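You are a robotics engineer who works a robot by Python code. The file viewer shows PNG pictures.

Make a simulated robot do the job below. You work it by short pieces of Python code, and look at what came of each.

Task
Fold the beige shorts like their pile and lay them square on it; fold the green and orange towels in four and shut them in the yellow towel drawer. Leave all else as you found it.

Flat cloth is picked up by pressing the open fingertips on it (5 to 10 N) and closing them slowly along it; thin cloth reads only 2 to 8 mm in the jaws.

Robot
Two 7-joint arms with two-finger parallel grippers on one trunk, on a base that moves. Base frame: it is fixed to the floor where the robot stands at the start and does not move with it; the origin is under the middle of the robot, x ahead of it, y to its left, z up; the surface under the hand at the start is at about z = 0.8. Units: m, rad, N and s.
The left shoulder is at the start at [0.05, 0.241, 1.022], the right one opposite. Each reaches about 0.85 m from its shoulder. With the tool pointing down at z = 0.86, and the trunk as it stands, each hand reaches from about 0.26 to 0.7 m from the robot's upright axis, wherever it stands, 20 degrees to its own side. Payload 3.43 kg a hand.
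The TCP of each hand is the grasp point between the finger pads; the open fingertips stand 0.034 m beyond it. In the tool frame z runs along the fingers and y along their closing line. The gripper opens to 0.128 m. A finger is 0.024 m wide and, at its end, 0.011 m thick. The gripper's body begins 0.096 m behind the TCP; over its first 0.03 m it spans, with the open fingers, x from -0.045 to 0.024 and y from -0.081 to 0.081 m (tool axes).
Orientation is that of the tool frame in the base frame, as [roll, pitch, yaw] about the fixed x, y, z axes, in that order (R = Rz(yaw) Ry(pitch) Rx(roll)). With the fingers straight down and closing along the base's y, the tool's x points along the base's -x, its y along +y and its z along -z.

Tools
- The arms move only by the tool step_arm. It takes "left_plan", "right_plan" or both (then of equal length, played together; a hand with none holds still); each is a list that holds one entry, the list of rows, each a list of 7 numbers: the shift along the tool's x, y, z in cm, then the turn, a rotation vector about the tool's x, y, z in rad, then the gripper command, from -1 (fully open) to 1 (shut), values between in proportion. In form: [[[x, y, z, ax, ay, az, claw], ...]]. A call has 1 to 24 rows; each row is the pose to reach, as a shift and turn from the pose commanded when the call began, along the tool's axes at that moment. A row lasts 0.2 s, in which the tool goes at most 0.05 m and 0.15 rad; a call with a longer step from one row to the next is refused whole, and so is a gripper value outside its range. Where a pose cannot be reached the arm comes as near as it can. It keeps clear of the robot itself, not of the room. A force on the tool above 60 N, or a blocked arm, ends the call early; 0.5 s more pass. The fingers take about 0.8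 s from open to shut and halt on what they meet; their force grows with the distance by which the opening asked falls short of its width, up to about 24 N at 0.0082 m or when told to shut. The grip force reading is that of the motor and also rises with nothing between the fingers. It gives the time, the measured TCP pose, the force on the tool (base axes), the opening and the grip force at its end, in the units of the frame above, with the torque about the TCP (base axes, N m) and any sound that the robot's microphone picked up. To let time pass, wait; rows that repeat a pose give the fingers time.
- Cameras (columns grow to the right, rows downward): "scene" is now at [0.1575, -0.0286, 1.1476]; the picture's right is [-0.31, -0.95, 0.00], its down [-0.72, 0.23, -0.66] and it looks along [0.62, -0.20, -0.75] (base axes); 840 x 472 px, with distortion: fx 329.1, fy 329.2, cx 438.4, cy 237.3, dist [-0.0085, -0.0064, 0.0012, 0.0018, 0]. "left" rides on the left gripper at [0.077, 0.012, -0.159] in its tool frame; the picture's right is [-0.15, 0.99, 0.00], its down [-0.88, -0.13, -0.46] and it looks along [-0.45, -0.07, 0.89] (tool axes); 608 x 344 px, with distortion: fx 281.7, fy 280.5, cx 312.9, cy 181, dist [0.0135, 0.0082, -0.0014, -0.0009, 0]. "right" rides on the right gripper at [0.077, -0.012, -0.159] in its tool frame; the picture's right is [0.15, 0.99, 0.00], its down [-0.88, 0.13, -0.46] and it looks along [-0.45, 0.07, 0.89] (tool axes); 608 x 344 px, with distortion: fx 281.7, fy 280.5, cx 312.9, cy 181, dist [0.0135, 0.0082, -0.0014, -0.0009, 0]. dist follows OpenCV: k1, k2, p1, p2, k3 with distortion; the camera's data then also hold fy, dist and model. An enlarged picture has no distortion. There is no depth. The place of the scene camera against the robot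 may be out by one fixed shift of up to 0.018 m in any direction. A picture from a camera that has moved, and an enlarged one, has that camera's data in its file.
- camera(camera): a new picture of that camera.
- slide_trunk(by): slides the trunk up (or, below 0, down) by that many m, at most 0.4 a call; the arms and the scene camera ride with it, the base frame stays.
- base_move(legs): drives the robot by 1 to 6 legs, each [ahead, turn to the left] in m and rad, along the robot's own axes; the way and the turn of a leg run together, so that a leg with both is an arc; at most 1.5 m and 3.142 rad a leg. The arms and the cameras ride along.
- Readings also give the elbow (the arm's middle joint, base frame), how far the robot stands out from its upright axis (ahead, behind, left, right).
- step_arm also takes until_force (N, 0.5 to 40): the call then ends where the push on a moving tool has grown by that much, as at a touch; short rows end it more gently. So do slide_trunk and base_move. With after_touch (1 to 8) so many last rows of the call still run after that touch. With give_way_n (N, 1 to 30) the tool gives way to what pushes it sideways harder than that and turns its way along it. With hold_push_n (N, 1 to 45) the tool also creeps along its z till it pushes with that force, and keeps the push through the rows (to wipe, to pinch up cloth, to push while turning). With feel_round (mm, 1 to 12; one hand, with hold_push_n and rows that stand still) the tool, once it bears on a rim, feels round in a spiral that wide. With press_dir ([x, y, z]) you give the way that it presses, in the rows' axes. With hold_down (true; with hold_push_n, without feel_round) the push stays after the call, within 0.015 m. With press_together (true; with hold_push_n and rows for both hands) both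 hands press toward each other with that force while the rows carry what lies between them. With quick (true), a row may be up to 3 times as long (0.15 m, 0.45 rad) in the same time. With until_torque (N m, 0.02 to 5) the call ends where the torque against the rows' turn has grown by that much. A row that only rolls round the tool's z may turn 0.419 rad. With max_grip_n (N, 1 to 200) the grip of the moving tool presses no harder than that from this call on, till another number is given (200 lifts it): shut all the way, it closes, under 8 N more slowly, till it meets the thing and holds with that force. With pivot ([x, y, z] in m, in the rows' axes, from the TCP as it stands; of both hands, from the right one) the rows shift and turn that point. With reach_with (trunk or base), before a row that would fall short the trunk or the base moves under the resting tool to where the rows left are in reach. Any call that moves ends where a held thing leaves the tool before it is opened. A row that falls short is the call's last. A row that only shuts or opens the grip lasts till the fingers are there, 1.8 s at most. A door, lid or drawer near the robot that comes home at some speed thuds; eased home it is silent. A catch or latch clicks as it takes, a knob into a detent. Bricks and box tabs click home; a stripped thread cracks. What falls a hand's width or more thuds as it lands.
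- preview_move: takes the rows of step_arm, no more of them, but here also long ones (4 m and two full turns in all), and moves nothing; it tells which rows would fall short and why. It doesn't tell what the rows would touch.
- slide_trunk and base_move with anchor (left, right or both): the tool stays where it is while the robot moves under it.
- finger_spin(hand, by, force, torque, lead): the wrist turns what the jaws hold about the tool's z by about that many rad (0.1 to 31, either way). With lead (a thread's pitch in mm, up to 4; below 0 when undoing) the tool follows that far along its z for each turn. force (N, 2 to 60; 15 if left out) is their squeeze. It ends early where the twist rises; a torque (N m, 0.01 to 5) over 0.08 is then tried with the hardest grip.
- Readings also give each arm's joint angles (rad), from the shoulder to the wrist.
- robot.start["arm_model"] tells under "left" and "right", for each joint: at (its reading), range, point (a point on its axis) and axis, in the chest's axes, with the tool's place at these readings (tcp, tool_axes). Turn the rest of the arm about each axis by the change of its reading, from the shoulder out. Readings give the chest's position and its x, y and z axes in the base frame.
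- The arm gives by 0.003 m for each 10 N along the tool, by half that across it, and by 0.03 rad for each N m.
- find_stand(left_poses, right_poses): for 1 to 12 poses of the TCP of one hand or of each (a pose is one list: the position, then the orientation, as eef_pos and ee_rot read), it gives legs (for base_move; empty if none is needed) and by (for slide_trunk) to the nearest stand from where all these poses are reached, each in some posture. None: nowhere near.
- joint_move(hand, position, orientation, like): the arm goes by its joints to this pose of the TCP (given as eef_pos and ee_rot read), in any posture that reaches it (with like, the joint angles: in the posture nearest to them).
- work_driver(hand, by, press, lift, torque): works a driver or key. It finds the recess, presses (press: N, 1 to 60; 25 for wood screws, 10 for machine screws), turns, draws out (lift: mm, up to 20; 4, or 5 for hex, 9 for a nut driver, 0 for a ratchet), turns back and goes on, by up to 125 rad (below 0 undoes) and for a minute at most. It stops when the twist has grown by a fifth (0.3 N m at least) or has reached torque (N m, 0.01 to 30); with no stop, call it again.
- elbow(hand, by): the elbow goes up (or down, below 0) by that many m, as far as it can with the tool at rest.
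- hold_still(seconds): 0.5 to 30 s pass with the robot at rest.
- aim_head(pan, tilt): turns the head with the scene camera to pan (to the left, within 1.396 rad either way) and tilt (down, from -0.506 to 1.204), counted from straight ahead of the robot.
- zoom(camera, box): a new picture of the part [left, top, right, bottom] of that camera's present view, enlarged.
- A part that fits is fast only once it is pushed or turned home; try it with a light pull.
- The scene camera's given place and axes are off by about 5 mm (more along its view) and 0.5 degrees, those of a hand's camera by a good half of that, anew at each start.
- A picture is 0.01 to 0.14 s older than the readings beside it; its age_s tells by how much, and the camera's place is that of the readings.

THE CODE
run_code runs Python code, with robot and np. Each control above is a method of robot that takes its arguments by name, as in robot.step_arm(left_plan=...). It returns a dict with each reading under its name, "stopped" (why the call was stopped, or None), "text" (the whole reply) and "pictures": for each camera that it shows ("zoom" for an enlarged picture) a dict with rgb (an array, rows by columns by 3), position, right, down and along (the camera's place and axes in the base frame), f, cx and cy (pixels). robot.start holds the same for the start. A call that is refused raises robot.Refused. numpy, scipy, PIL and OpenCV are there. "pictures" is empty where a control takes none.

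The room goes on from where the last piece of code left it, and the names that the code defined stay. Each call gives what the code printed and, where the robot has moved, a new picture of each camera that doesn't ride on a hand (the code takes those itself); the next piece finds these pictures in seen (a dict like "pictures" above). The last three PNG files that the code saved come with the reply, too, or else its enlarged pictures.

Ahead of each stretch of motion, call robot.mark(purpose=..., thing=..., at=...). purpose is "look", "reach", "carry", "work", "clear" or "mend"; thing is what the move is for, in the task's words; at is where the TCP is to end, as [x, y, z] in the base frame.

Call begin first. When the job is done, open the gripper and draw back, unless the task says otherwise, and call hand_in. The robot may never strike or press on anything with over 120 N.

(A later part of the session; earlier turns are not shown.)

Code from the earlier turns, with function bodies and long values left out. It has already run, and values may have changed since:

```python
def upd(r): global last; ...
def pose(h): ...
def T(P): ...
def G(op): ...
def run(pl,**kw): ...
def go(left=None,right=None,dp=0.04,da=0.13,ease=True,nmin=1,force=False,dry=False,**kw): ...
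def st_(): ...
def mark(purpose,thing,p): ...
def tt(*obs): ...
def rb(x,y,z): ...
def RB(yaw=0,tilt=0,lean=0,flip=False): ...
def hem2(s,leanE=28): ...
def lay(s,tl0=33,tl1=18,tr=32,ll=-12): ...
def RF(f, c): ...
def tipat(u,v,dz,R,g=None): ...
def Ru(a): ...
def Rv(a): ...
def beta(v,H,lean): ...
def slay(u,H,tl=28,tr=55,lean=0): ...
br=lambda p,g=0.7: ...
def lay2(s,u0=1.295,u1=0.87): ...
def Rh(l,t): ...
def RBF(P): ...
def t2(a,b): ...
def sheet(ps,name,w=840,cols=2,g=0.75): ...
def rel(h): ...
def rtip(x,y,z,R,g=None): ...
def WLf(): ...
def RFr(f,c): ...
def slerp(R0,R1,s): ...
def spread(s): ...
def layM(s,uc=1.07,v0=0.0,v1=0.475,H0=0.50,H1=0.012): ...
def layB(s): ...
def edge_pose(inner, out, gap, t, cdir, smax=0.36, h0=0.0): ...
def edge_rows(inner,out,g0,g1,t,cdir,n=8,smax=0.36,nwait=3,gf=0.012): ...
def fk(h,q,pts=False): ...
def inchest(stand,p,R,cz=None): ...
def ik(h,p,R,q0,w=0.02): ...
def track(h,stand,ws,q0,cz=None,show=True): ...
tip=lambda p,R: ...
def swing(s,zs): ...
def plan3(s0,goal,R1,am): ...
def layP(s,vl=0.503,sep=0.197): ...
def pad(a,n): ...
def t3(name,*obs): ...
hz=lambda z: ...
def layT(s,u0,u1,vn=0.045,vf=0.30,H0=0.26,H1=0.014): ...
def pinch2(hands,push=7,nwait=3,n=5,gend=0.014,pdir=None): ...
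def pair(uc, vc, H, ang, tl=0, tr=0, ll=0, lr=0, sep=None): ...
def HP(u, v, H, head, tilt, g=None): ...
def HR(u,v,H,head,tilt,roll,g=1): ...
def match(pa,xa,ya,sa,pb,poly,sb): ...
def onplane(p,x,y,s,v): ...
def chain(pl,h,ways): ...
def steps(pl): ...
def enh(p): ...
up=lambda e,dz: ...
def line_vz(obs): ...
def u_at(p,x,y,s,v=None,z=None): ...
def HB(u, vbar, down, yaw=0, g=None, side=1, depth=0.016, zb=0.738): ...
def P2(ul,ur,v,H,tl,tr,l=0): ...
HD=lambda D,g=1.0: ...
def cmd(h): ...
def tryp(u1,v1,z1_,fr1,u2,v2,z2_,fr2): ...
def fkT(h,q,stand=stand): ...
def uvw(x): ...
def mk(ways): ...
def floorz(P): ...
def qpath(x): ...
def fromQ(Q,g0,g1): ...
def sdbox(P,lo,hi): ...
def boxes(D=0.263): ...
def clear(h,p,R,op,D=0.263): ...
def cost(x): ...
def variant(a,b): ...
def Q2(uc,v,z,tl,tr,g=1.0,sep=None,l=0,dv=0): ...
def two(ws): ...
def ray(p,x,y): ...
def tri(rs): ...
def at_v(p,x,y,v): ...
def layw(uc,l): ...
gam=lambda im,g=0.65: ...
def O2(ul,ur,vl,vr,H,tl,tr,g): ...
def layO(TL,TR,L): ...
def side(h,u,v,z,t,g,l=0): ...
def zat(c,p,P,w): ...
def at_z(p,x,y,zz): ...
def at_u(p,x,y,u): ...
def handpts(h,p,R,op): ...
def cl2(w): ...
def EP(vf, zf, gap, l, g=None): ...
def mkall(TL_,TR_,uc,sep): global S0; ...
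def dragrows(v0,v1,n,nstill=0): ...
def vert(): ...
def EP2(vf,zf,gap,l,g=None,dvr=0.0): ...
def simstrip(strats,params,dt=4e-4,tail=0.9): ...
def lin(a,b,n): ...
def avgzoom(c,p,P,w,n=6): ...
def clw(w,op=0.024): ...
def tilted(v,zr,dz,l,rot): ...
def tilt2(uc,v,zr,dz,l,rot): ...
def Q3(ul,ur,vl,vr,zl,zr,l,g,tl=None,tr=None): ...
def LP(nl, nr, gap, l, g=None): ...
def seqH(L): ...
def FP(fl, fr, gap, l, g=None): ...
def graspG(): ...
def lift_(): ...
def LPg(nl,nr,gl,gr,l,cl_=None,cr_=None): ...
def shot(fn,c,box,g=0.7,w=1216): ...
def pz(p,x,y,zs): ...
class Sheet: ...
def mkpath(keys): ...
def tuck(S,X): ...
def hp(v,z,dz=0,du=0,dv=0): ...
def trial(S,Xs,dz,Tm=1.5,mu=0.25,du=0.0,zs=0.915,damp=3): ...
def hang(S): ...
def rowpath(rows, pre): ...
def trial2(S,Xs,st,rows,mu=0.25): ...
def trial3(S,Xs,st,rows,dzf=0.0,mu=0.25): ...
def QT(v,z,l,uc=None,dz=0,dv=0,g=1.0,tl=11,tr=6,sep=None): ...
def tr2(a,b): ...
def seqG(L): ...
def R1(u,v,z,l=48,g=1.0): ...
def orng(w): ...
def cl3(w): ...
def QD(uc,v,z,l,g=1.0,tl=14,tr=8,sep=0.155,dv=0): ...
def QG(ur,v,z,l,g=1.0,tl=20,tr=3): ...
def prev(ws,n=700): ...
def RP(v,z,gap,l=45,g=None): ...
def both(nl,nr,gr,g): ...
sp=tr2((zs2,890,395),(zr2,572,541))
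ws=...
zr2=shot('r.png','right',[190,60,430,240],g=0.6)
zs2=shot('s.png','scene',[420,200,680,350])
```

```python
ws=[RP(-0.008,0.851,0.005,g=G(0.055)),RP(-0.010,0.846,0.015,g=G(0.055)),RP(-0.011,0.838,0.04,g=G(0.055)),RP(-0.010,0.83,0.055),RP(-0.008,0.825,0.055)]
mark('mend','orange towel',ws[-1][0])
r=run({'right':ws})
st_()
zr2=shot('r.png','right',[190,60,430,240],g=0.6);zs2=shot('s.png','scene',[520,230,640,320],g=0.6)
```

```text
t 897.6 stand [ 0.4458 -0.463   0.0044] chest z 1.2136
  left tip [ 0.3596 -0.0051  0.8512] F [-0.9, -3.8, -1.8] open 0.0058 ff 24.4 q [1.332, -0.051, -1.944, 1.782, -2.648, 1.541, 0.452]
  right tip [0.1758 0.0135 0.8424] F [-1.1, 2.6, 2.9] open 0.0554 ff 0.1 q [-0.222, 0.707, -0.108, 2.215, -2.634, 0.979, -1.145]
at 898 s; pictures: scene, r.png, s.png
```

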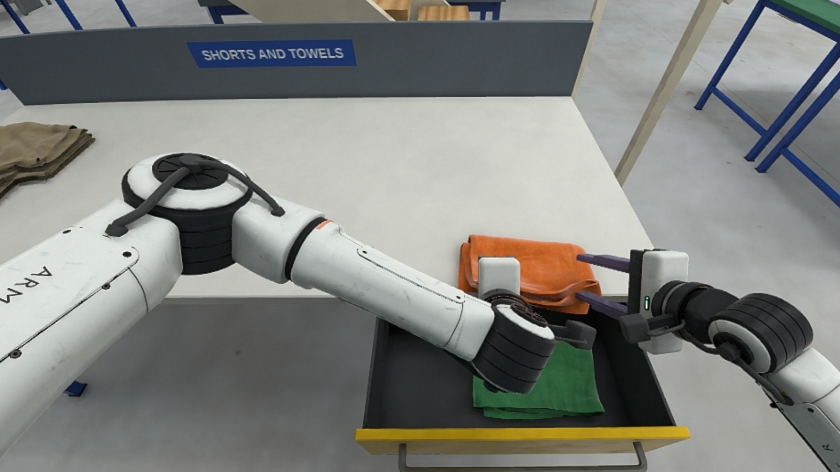

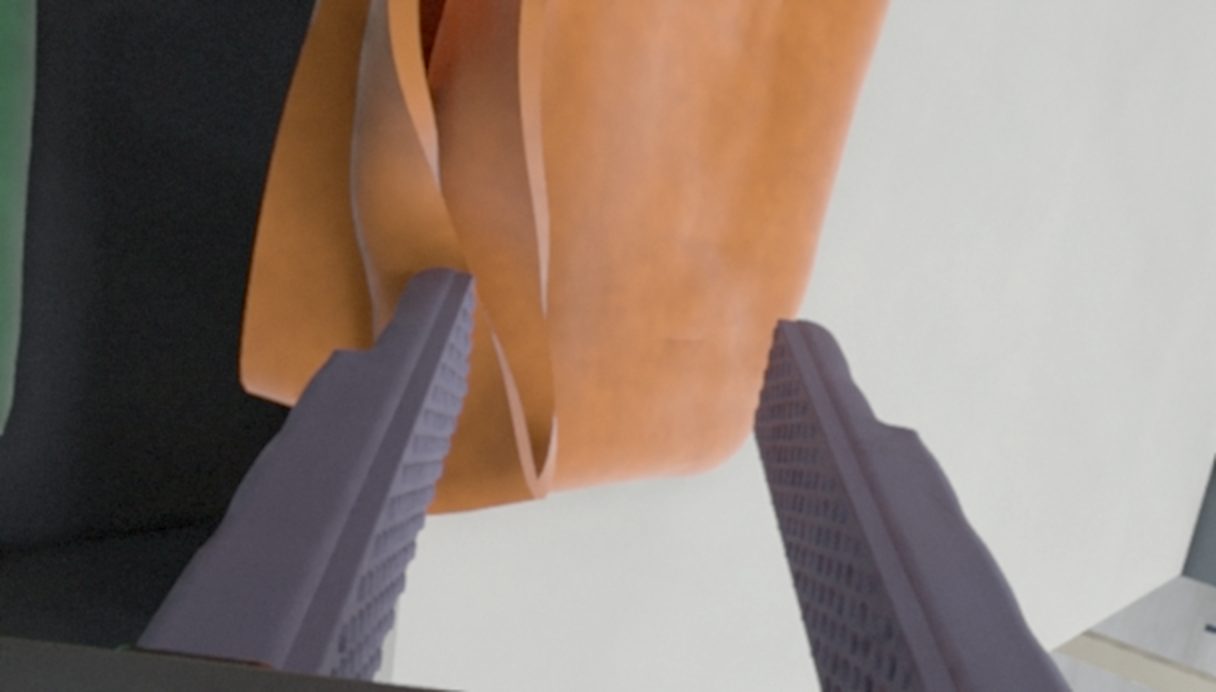

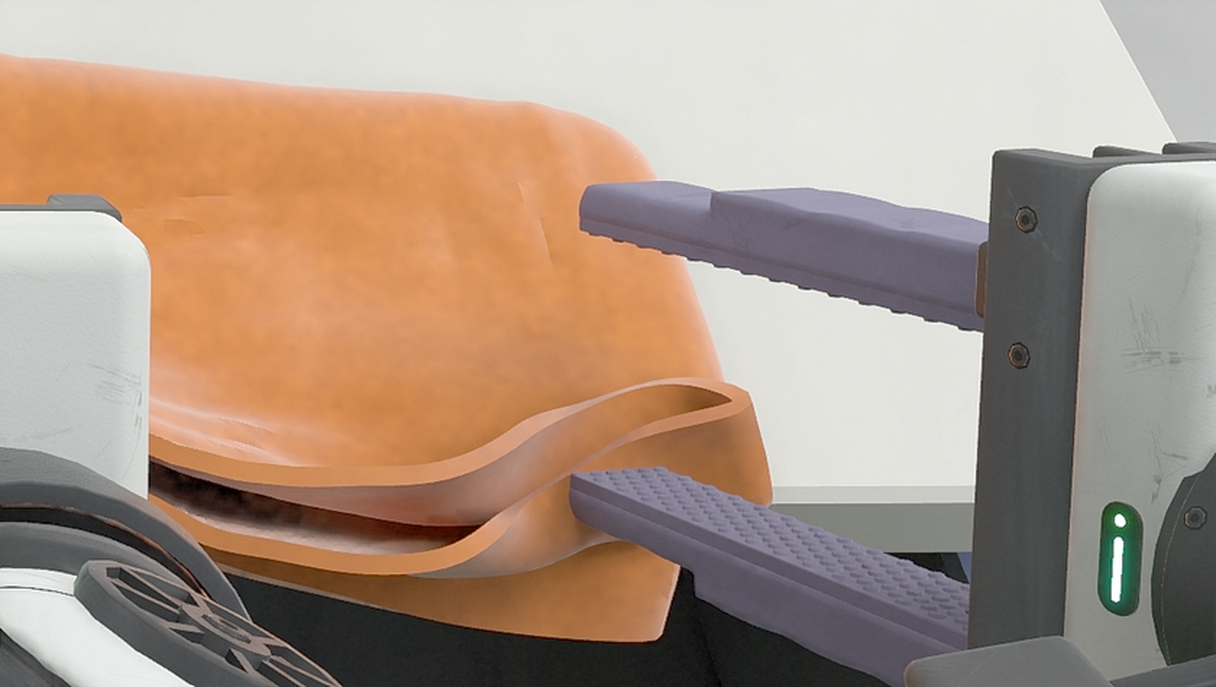

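```python
ws=[RP(-0.02,0.829,0.055),RP(-0.04,0.828,0.055),RP(-0.058,0.815,0.06)]
wl=[LP((-0.009,0.848),(0,0.8),0.006,45,1.0)[0],LP((-0.011,0.842),(0,0.8),0.006,45,1.0)[0],LP((-0.013,0.835),(0,0.8),0.006,45,1.0)[0]]
mark('mend','orange towel',ws[-1][0])
r=go(wl,ws,dp=0.012)
st_()
zr2=shot('r.png','right',[190,60,430,240],g=0.6);zs2=shot('s.png','scene',[520,230,640,320],g=0.6)
```

```text
t 899.3 stand [ 0.4458 -0.463   0.0044] chest z 1.2136
  left tip [ 0.3599 -0.0097  0.8366] F [-0.5, -2.6, -0.2] open 0.0058 ff 24.4 q [1.304, -0.058, -1.97, 1.766, -2.676, 1.534, 0.471]
  right tip [ 0.1753 -0.035   0.8334] F [-0.7, 2.7, 1.4] open 0.0605 ff 0.0 q [-0.447, 0.712, -0.03, 2.323, -2.693, 0.902, -1.127]
at 899 s; pictures: scene, r.png, s.png
```

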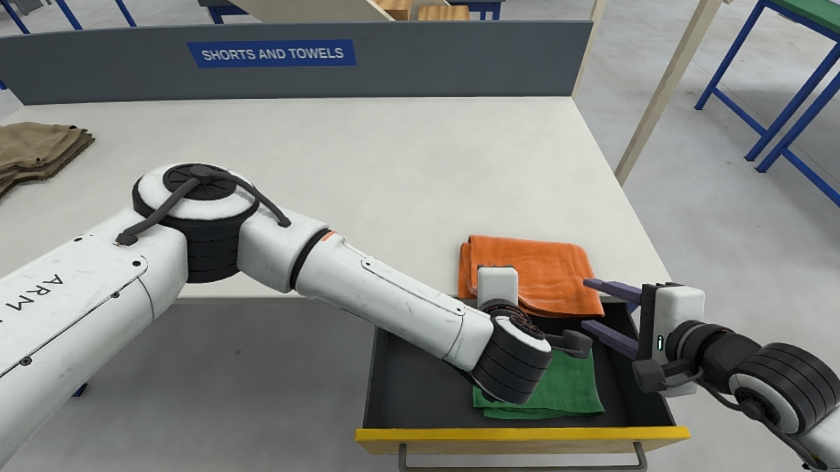

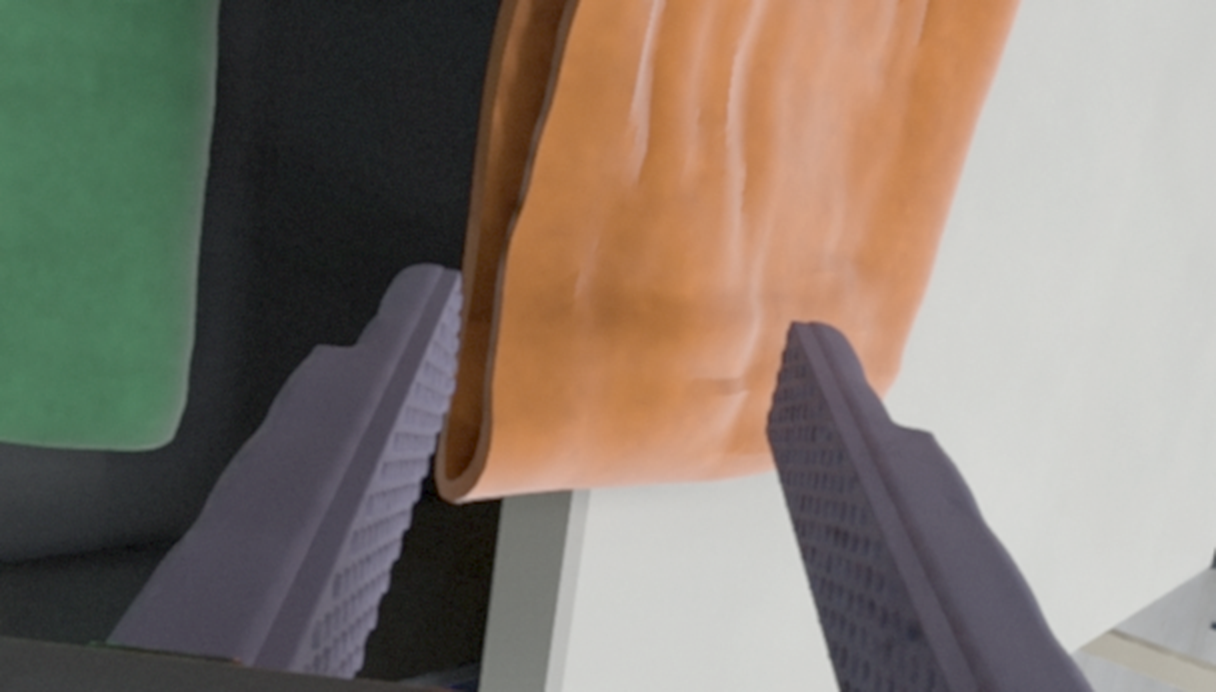

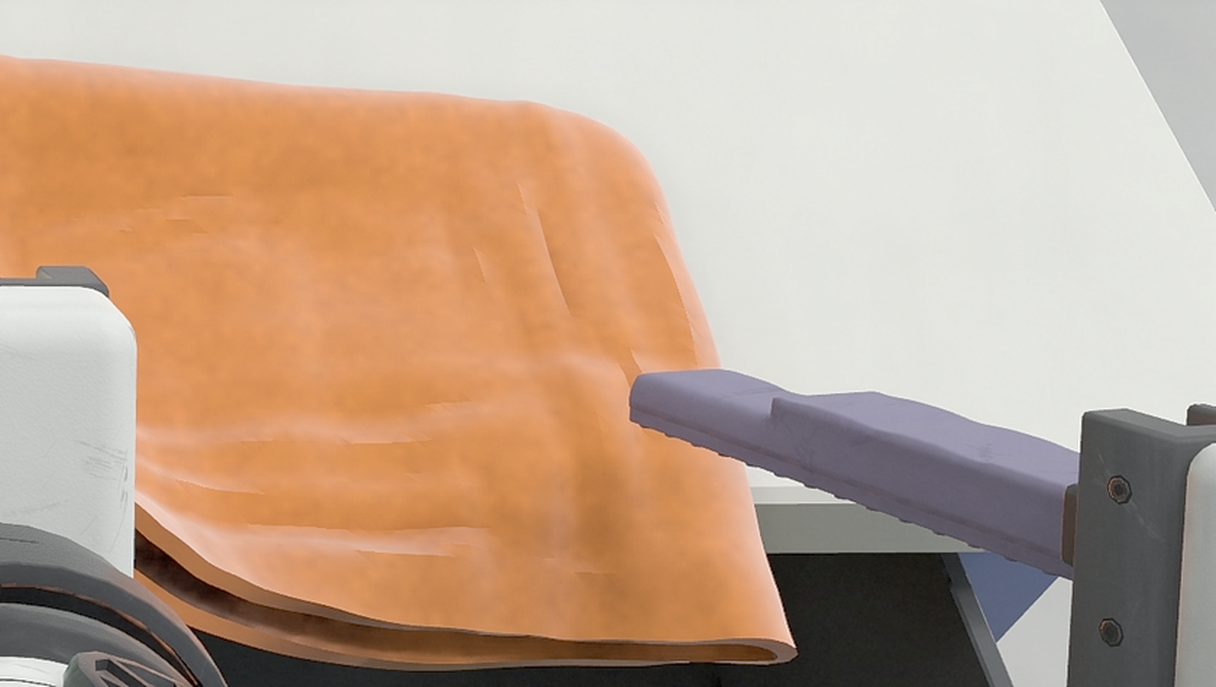

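```python
print('spine',tr2((zs2,796,654),(zr2,455,502)))
for q in ((770,662),(600,665),(420,669)): print('S',q,pz(zs2,*q,(0.775,0.785,0.795,0.805)))
for q in ((437,470),(465,260),(497,0)): print('R',q,pz(zr2,*q,(0.775,0.785,0.795,0.805)))
```

```text
spine (array([ 0.1447, -0.0343,  0.7887]), 0.003)
S (770, 662) [array([ 0.147, -0.031,  0.775]), array([ 0.153, -0.036,  0.785]), array([ 0.158, -0.041,  0.795]), array([ 0.163, -0.046,  0.805])]
S (600, 665) [array([ 0.188, -0.032,  0.775]), array([ 0.193, -0.037,  0.785]), array([ 0.198, -0.042,  0.795]), array([ 0.202, -0.047,  0.805])]
S (420, 669) [array([ 0.232, -0.032,  0.775]), array([ 0.236, -0.037,  0.785]), array([ 0.24 , -0.042,  0.795]), array([ 0.243, -0.047,  0.805])]
R (437, 470) [array([ 0.145, -0.027,  0.775]), array([ 0.149, -0.035,  0.785]), array([ 0.152, -0.044,  0.795]), array([ 0.156, -0.052,  0.805])]
R (465, 260) [array([ 0.195, -0.025,  0.775]), array([ 0.196, -0.033,  0.785]), array([ 0.197, -0.042,  0.795]), array([ 0.198, -0.05 ,  0.805])]
R (497, 0) [array([ 0.251, -0.024,  0.775]), array([ 0.25 , -0.032,  0.785]), array([ 0.248, -0.041,  0.795]), array([ 0.246, -0.049,  0.805])]
at 899 s; pictures: none, as the robot has not moved
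```

```python
ws=[RP(-0.057,0.785,0.08),RP(-0.042,0.769,0.09),RP(-0.024,0.768,0.09),RP(-0.025,0.786,0.075,g=G(0.065)),RP(-0.021,0.802,0.05,g=G(0.04))]
mark('reach','orange towel',ws[-1][0])
r=go(right=ws,dp=0.013)
st_()
zr2=shot('r.png','right',[190,60,430,240],g=0.6);zs2=shot('s.png','scene',[520,250,640,340],g=0.6)
```

```text
t 901.9 stand [ 0.4458 -0.463   0.0044] chest z 1.2144
  left tip [ 0.36   -0.0096  0.8365] F [-0.6, -3.1, -0.6] open 0.0058 ff 23.8 q [1.304, -0.059, -1.972, 1.765, -2.677, 1.532, 0.471]
  right tip [ 0.1754 -0.0005  0.8178] F [-1.3, 3.1, 0.1] open 0.0401 ff 0.5 q [-0.302, 0.682, -0.108, 2.194, -2.676, 0.899, -1.168]
at 902 s; pictures: scene, r.png, s.png
```

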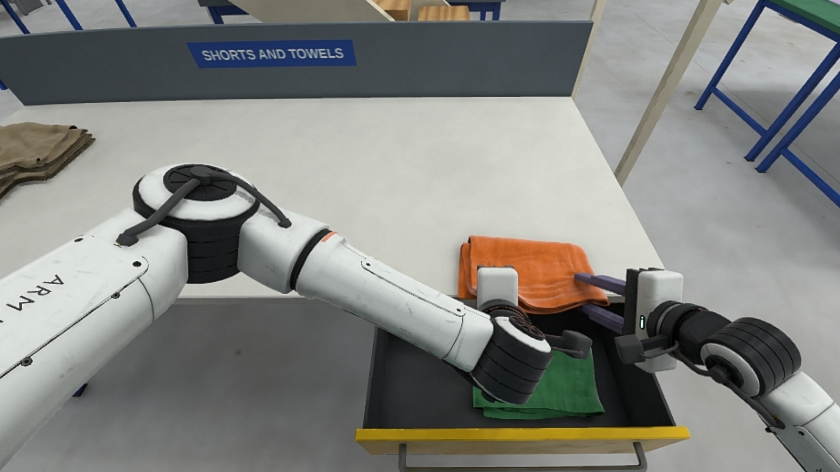

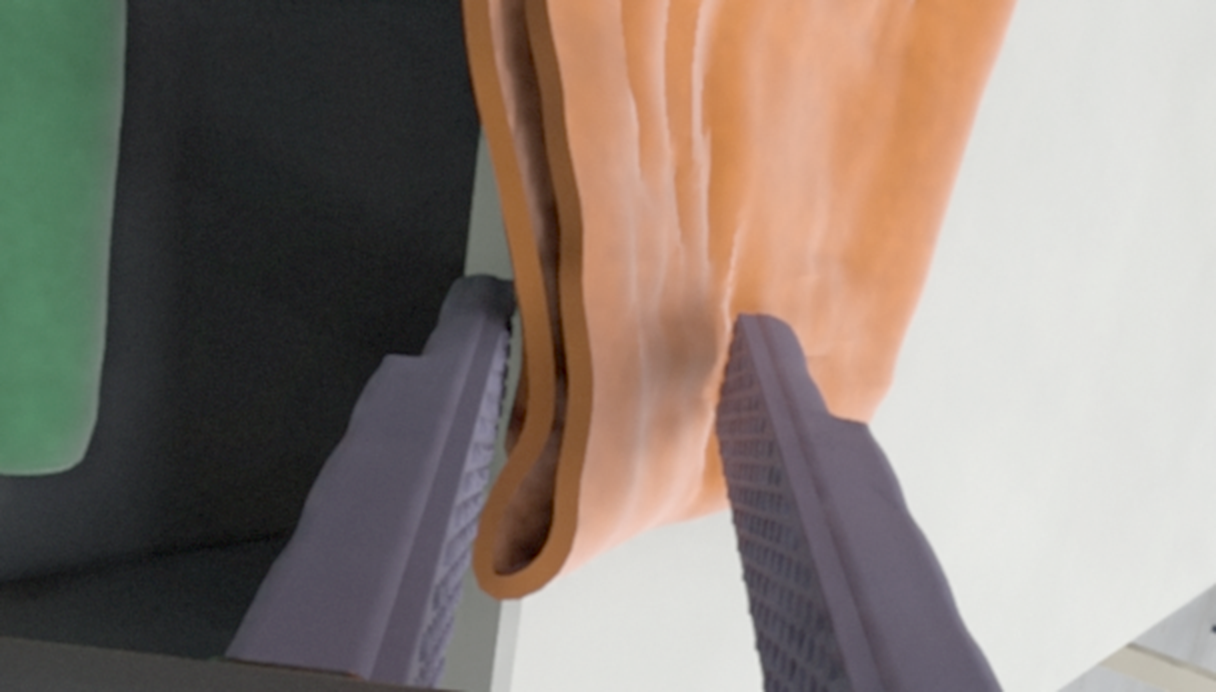

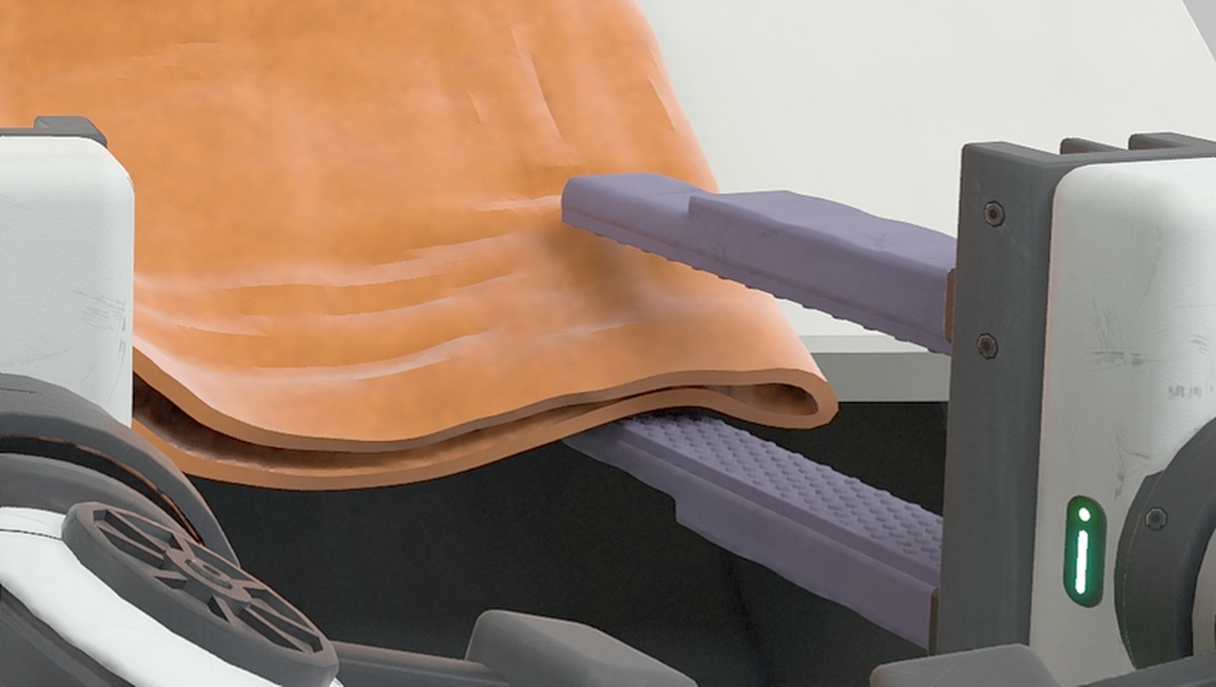

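```python
ws=[]
for u_,v_,z_ in ((0.176,-0.024,0.801),(0.163,-0.026,0.801),(0.152,-0.025,0.805)):
    UR=u_;ws.append(RP(v_,z_,0.04))
mark('mend','orange towel',ws[-1][0])
r=go(right=ws,dp=0.009)
st_()
zr2=shot('r.png','right',[190,60,430,240],g=0.6);zs2=shot('s.png','scene',[520,250,640,340],g=0.6)
```

```text
t 903.4 stand [ 0.4458 -0.463   0.0044] chest z 1.2144
  left tip [ 0.36   -0.0096  0.8365] F [-0.7, -3.1, -0.6] open 0.0058 ff 23.9 q [1.304, -0.058, -1.972, 1.765, -2.677, 1.532, 0.471]
  right tip [ 0.1402 -0.0081  0.8169] F [-2.2, 3.3, 0.6] open 0.0401 ff 0.0 q [-0.394, 0.78, -0.014, 2.173, -2.559, 0.803, -1.199]
at 903 s; pictures: scene, r.png, s.png
```

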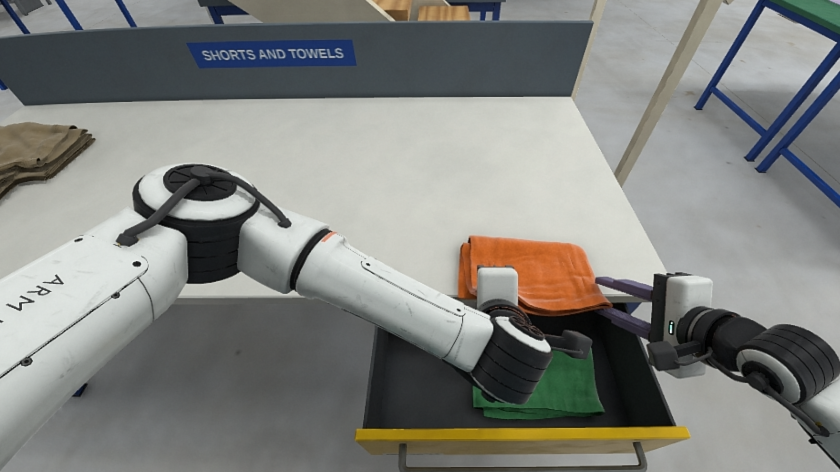

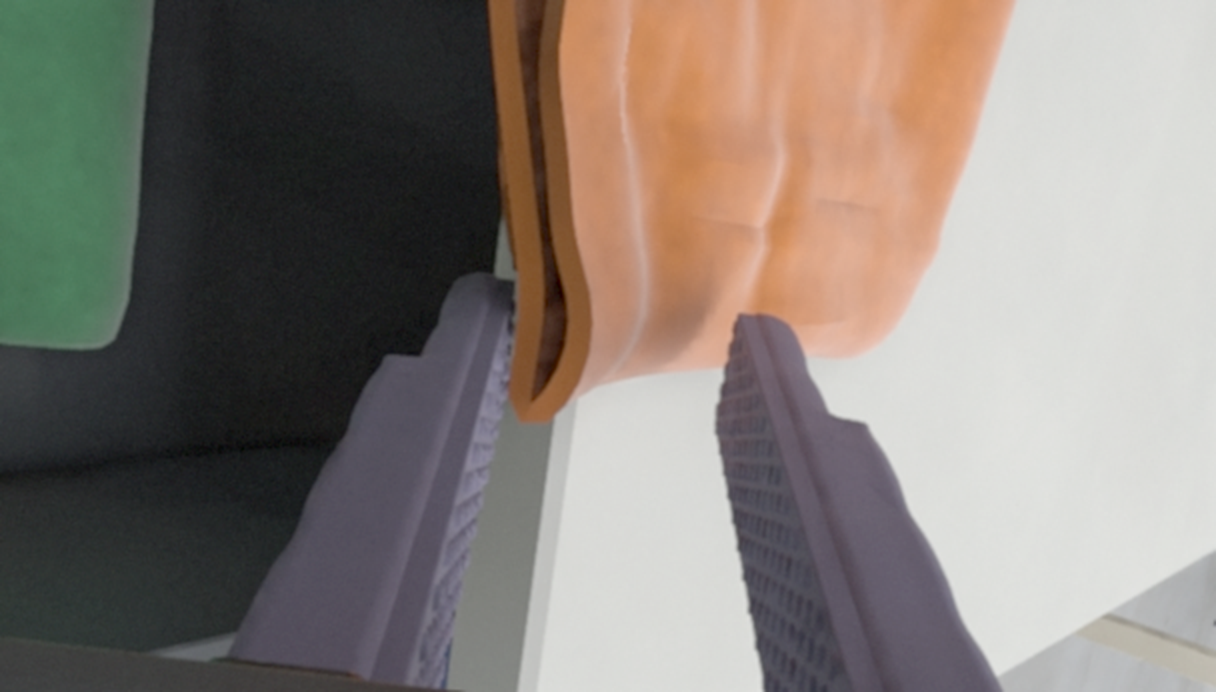

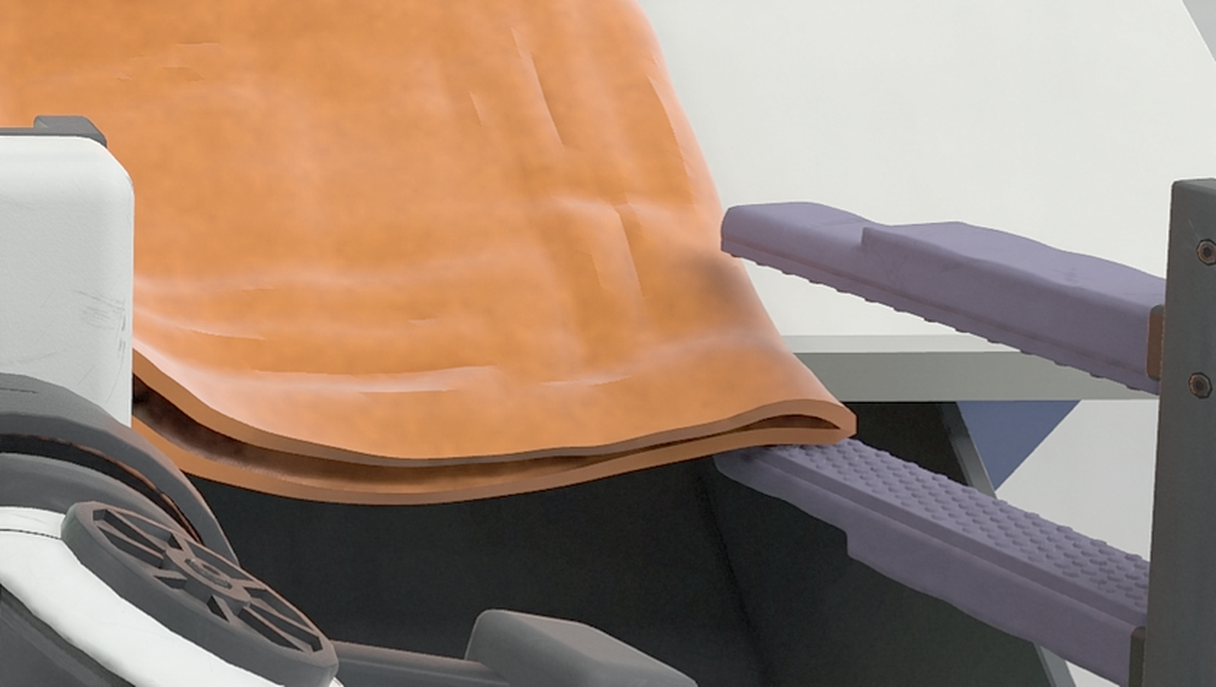

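```python
UR=0.154
ws=[RP(-0.022,0.806,0.04,g=G(0.025)),RP(-0.019,0.807,0.035,g=G(0.008)),RP(-0.018,0.809,0.022,g=1.0),RP(-0.018,0.811,0.011,g=1.0),RP(-0.018,0.813,0.005,g=1.0)]
mark('reach','orange towel',ws[-1][0])
r=run({'right':ws+[ws[-1]]*2})
st_()
zr2=shot('r.png','right',[190,60,430,240],g=0.6);zs2=shot('s.png','scene',[520,250,640,340],g=0.6)
```

```text
t 904.9 stand [ 0.4458 -0.463   0.0044] chest z 1.2144
  left tip [ 0.36   -0.0096  0.8365] F [-0.6, -3.1, -0.7] open 0.0058 ff 23.8 q [1.304, -0.059, -1.972, 1.765, -2.677, 1.532, 0.471]
  right tip [ 0.1422 -0.0136  0.813 ] F [-2.2, 3.4, 0.6] open 0.0056 ff 17.9 q [-0.417, 0.771, -0.012, 2.178, -2.576, 0.789, -1.199]
at 905 s; pictures: scene, r.png, s.png
```

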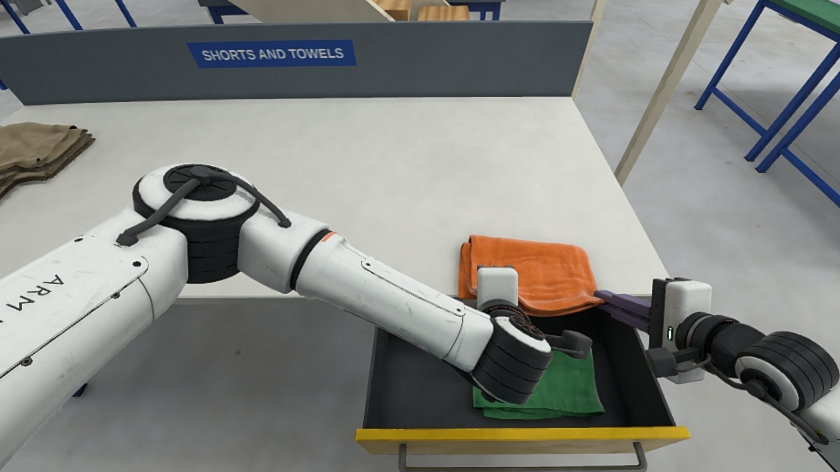

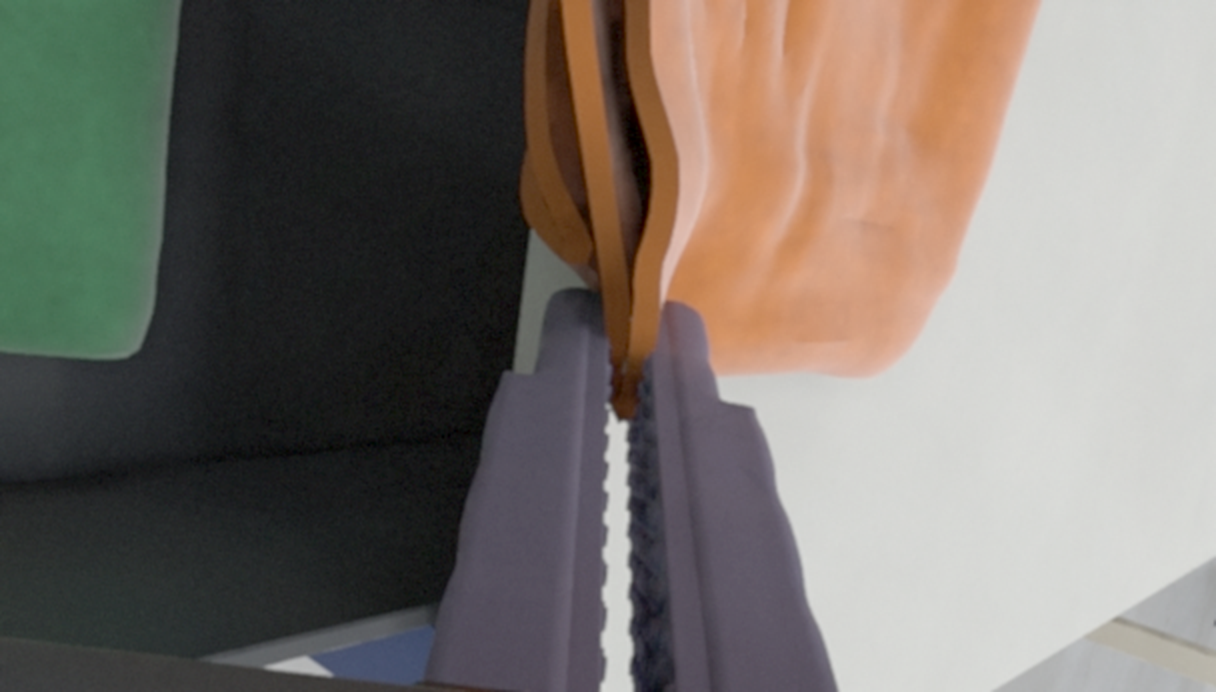

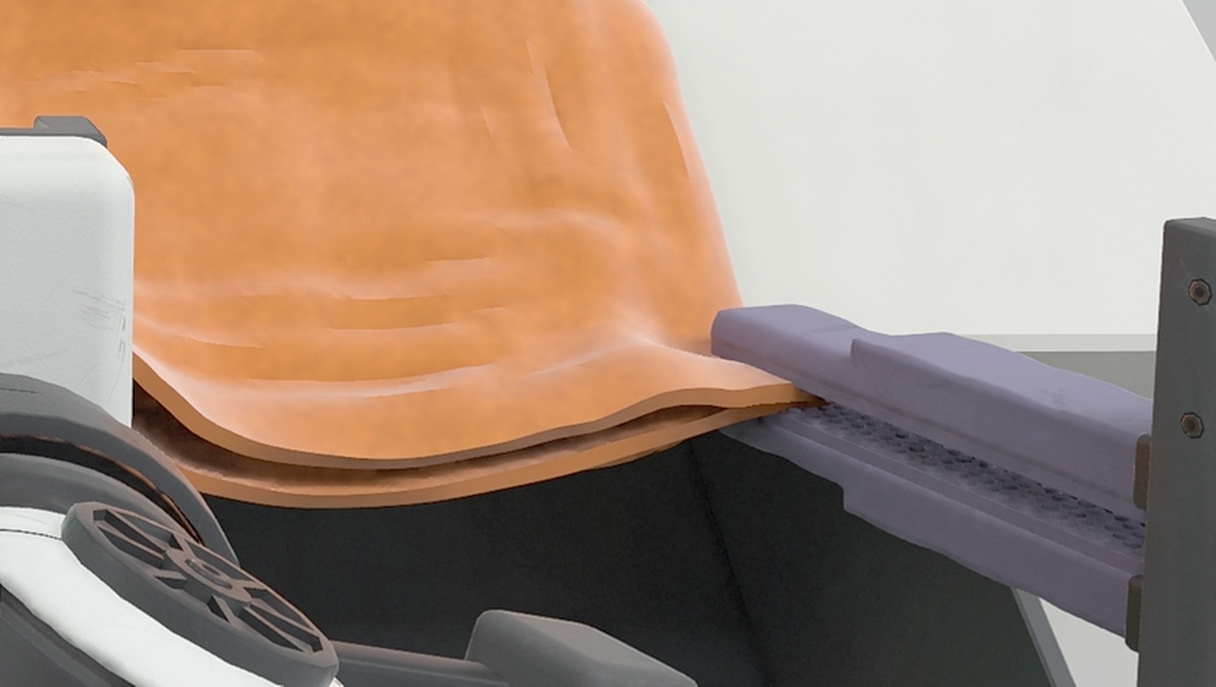

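```python
UL,UR=0.356,0.154
ws=[Q3(UL,UR,0.0,-0.003,0.86,0.85,43,1.0,4,13),Q3(UL+0.004,UR+0.003,0.04,0.035,0.91,0.91,35,1.0,4,12),Q3(UL+0.008,UR+0.006,0.075,0.065,0.96,0.962,26,1.0,5,11)]
mark('carry','orange towel',ws[-1][0][0])
r=go(*two(ws),dp=0.022)
st_()
zl2=shot('l.png','left',[100,0,520,240]);zr2=shot('r.png','right',[90,0,510,240]);zs2=shot('s.png','scene',[400,120,720,350])
```

```text
t 907.3 stand [ 0.4458 -0.463   0.0044] chest z 1.2142
  left tip [0.3698 0.0757 0.9587] F [-2.3, -2.0, -0.5] open 0.0058 ff 24.5 q [1.543, 0.061, -1.581, 1.499, -2.042, 1.415, -0.115]
  right tip [0.1482 0.0672 0.96  ] F [-1.1, 0.7, 1.0] open 0.0054 ff 17.7 q [0.593, 0.808, -0.305, 1.962, -2.149, 1.658, -1.054]
at 908 s; pictures: scene, l.png, r.png, s.png
```

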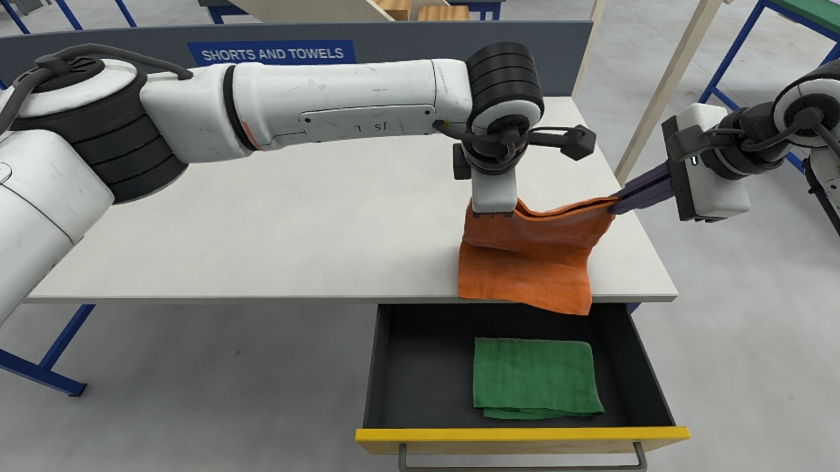

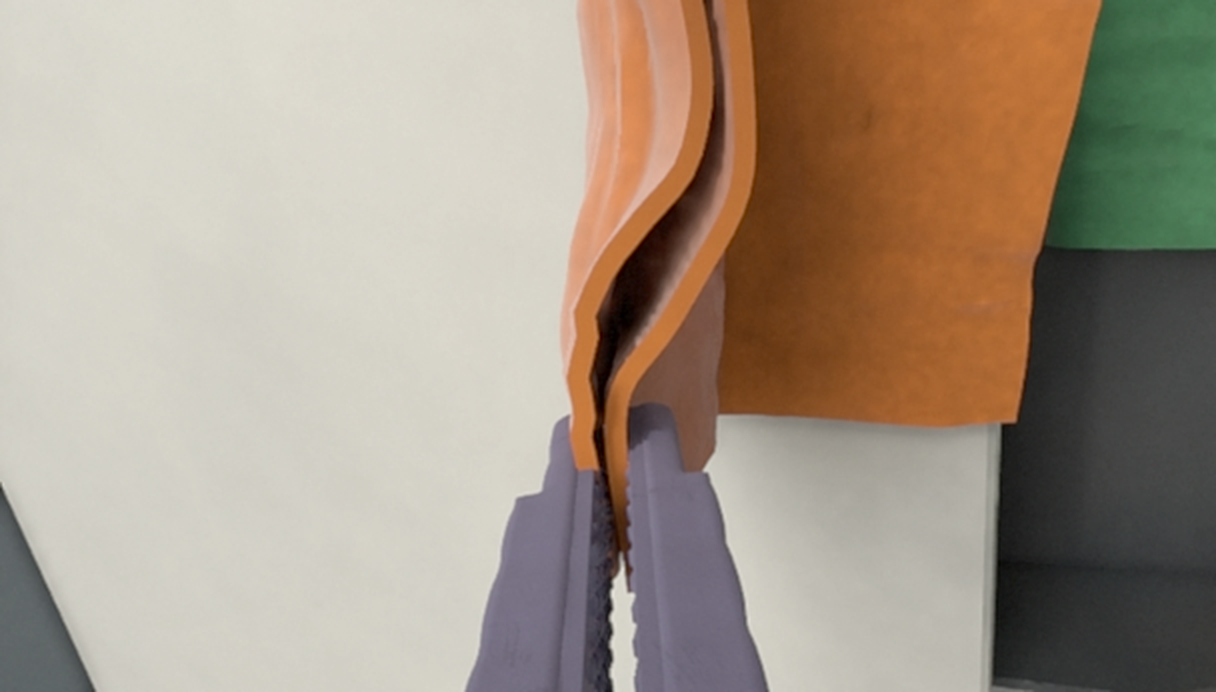

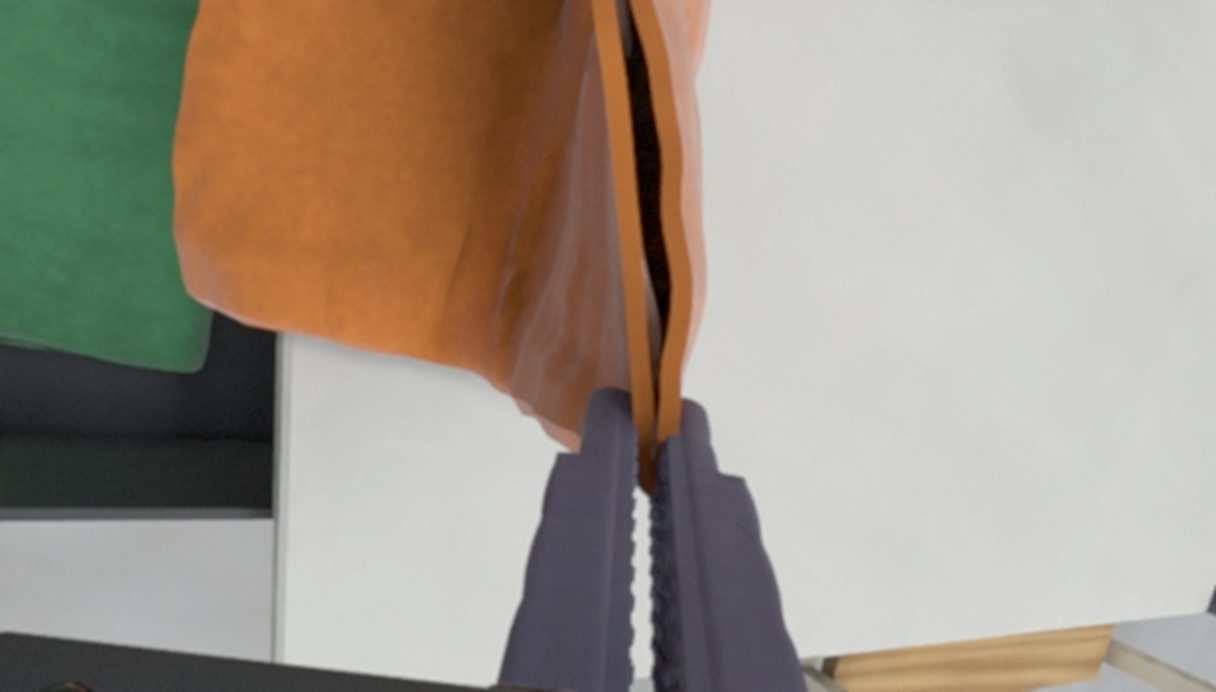

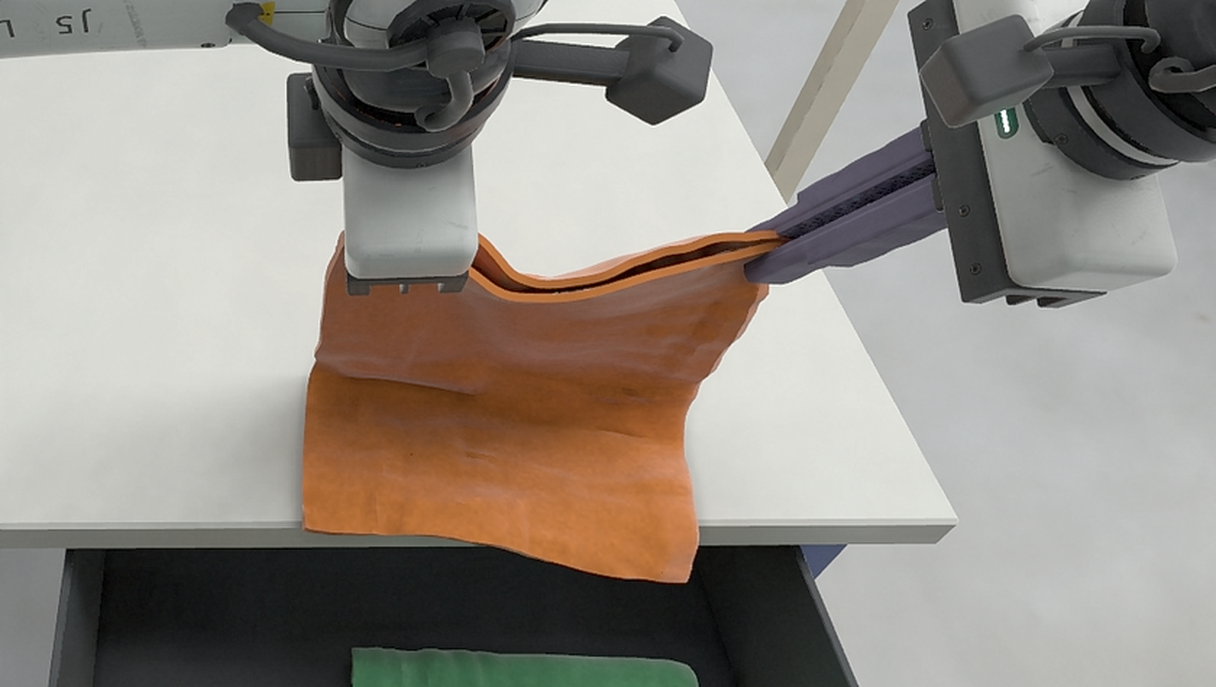

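```python
ws=[Q3(0.366,0.159,0.085,0.08,1.02,1.022,17,1.0,5,11),Q3(0.368,0.158,0.06,0.06,1.08,1.082,8,1.0,6,11),Q3(0.368,0.158,0.02,0.02,1.105,1.107,2,1.0,6,11)]
mark('carry','orange towel',ws[-1][0][0])
go(*two(ws),dp=0.022,dry=True)
r=go(*two(ws),dp=0.022)
r=upd(robot.hold_still(seconds=0.5))
st_()
zl2=shot('l.png','left',[180,0,460,200]);zr2=shot('r.png','right',[180,0,460,200]);zs2=shot('s.png','scene',[420,90,740,330])
```

```text
8 rows: every row is in reach
t 910.2 stand [ 0.4458 -0.463   0.0044] chest z 1.2138
  left tip [0.3762 0.0213 1.1027] F [-0.7, -2.6, -0.9] open 0.0058 ff 23.9 q [1.749, -0.035, -1.281, 1.129, -1.518, 1.791, -0.374]
  right tip [0.1456 0.0211 1.1046] F [0.3, 1.6, 0.3] open 0.0052 ff 17.2 q [1.482, 0.876, -0.916, 1.557, -1.501, 2.009, -0.86]
at 911 s; pictures: scene, l.png, r.png, s.png
```

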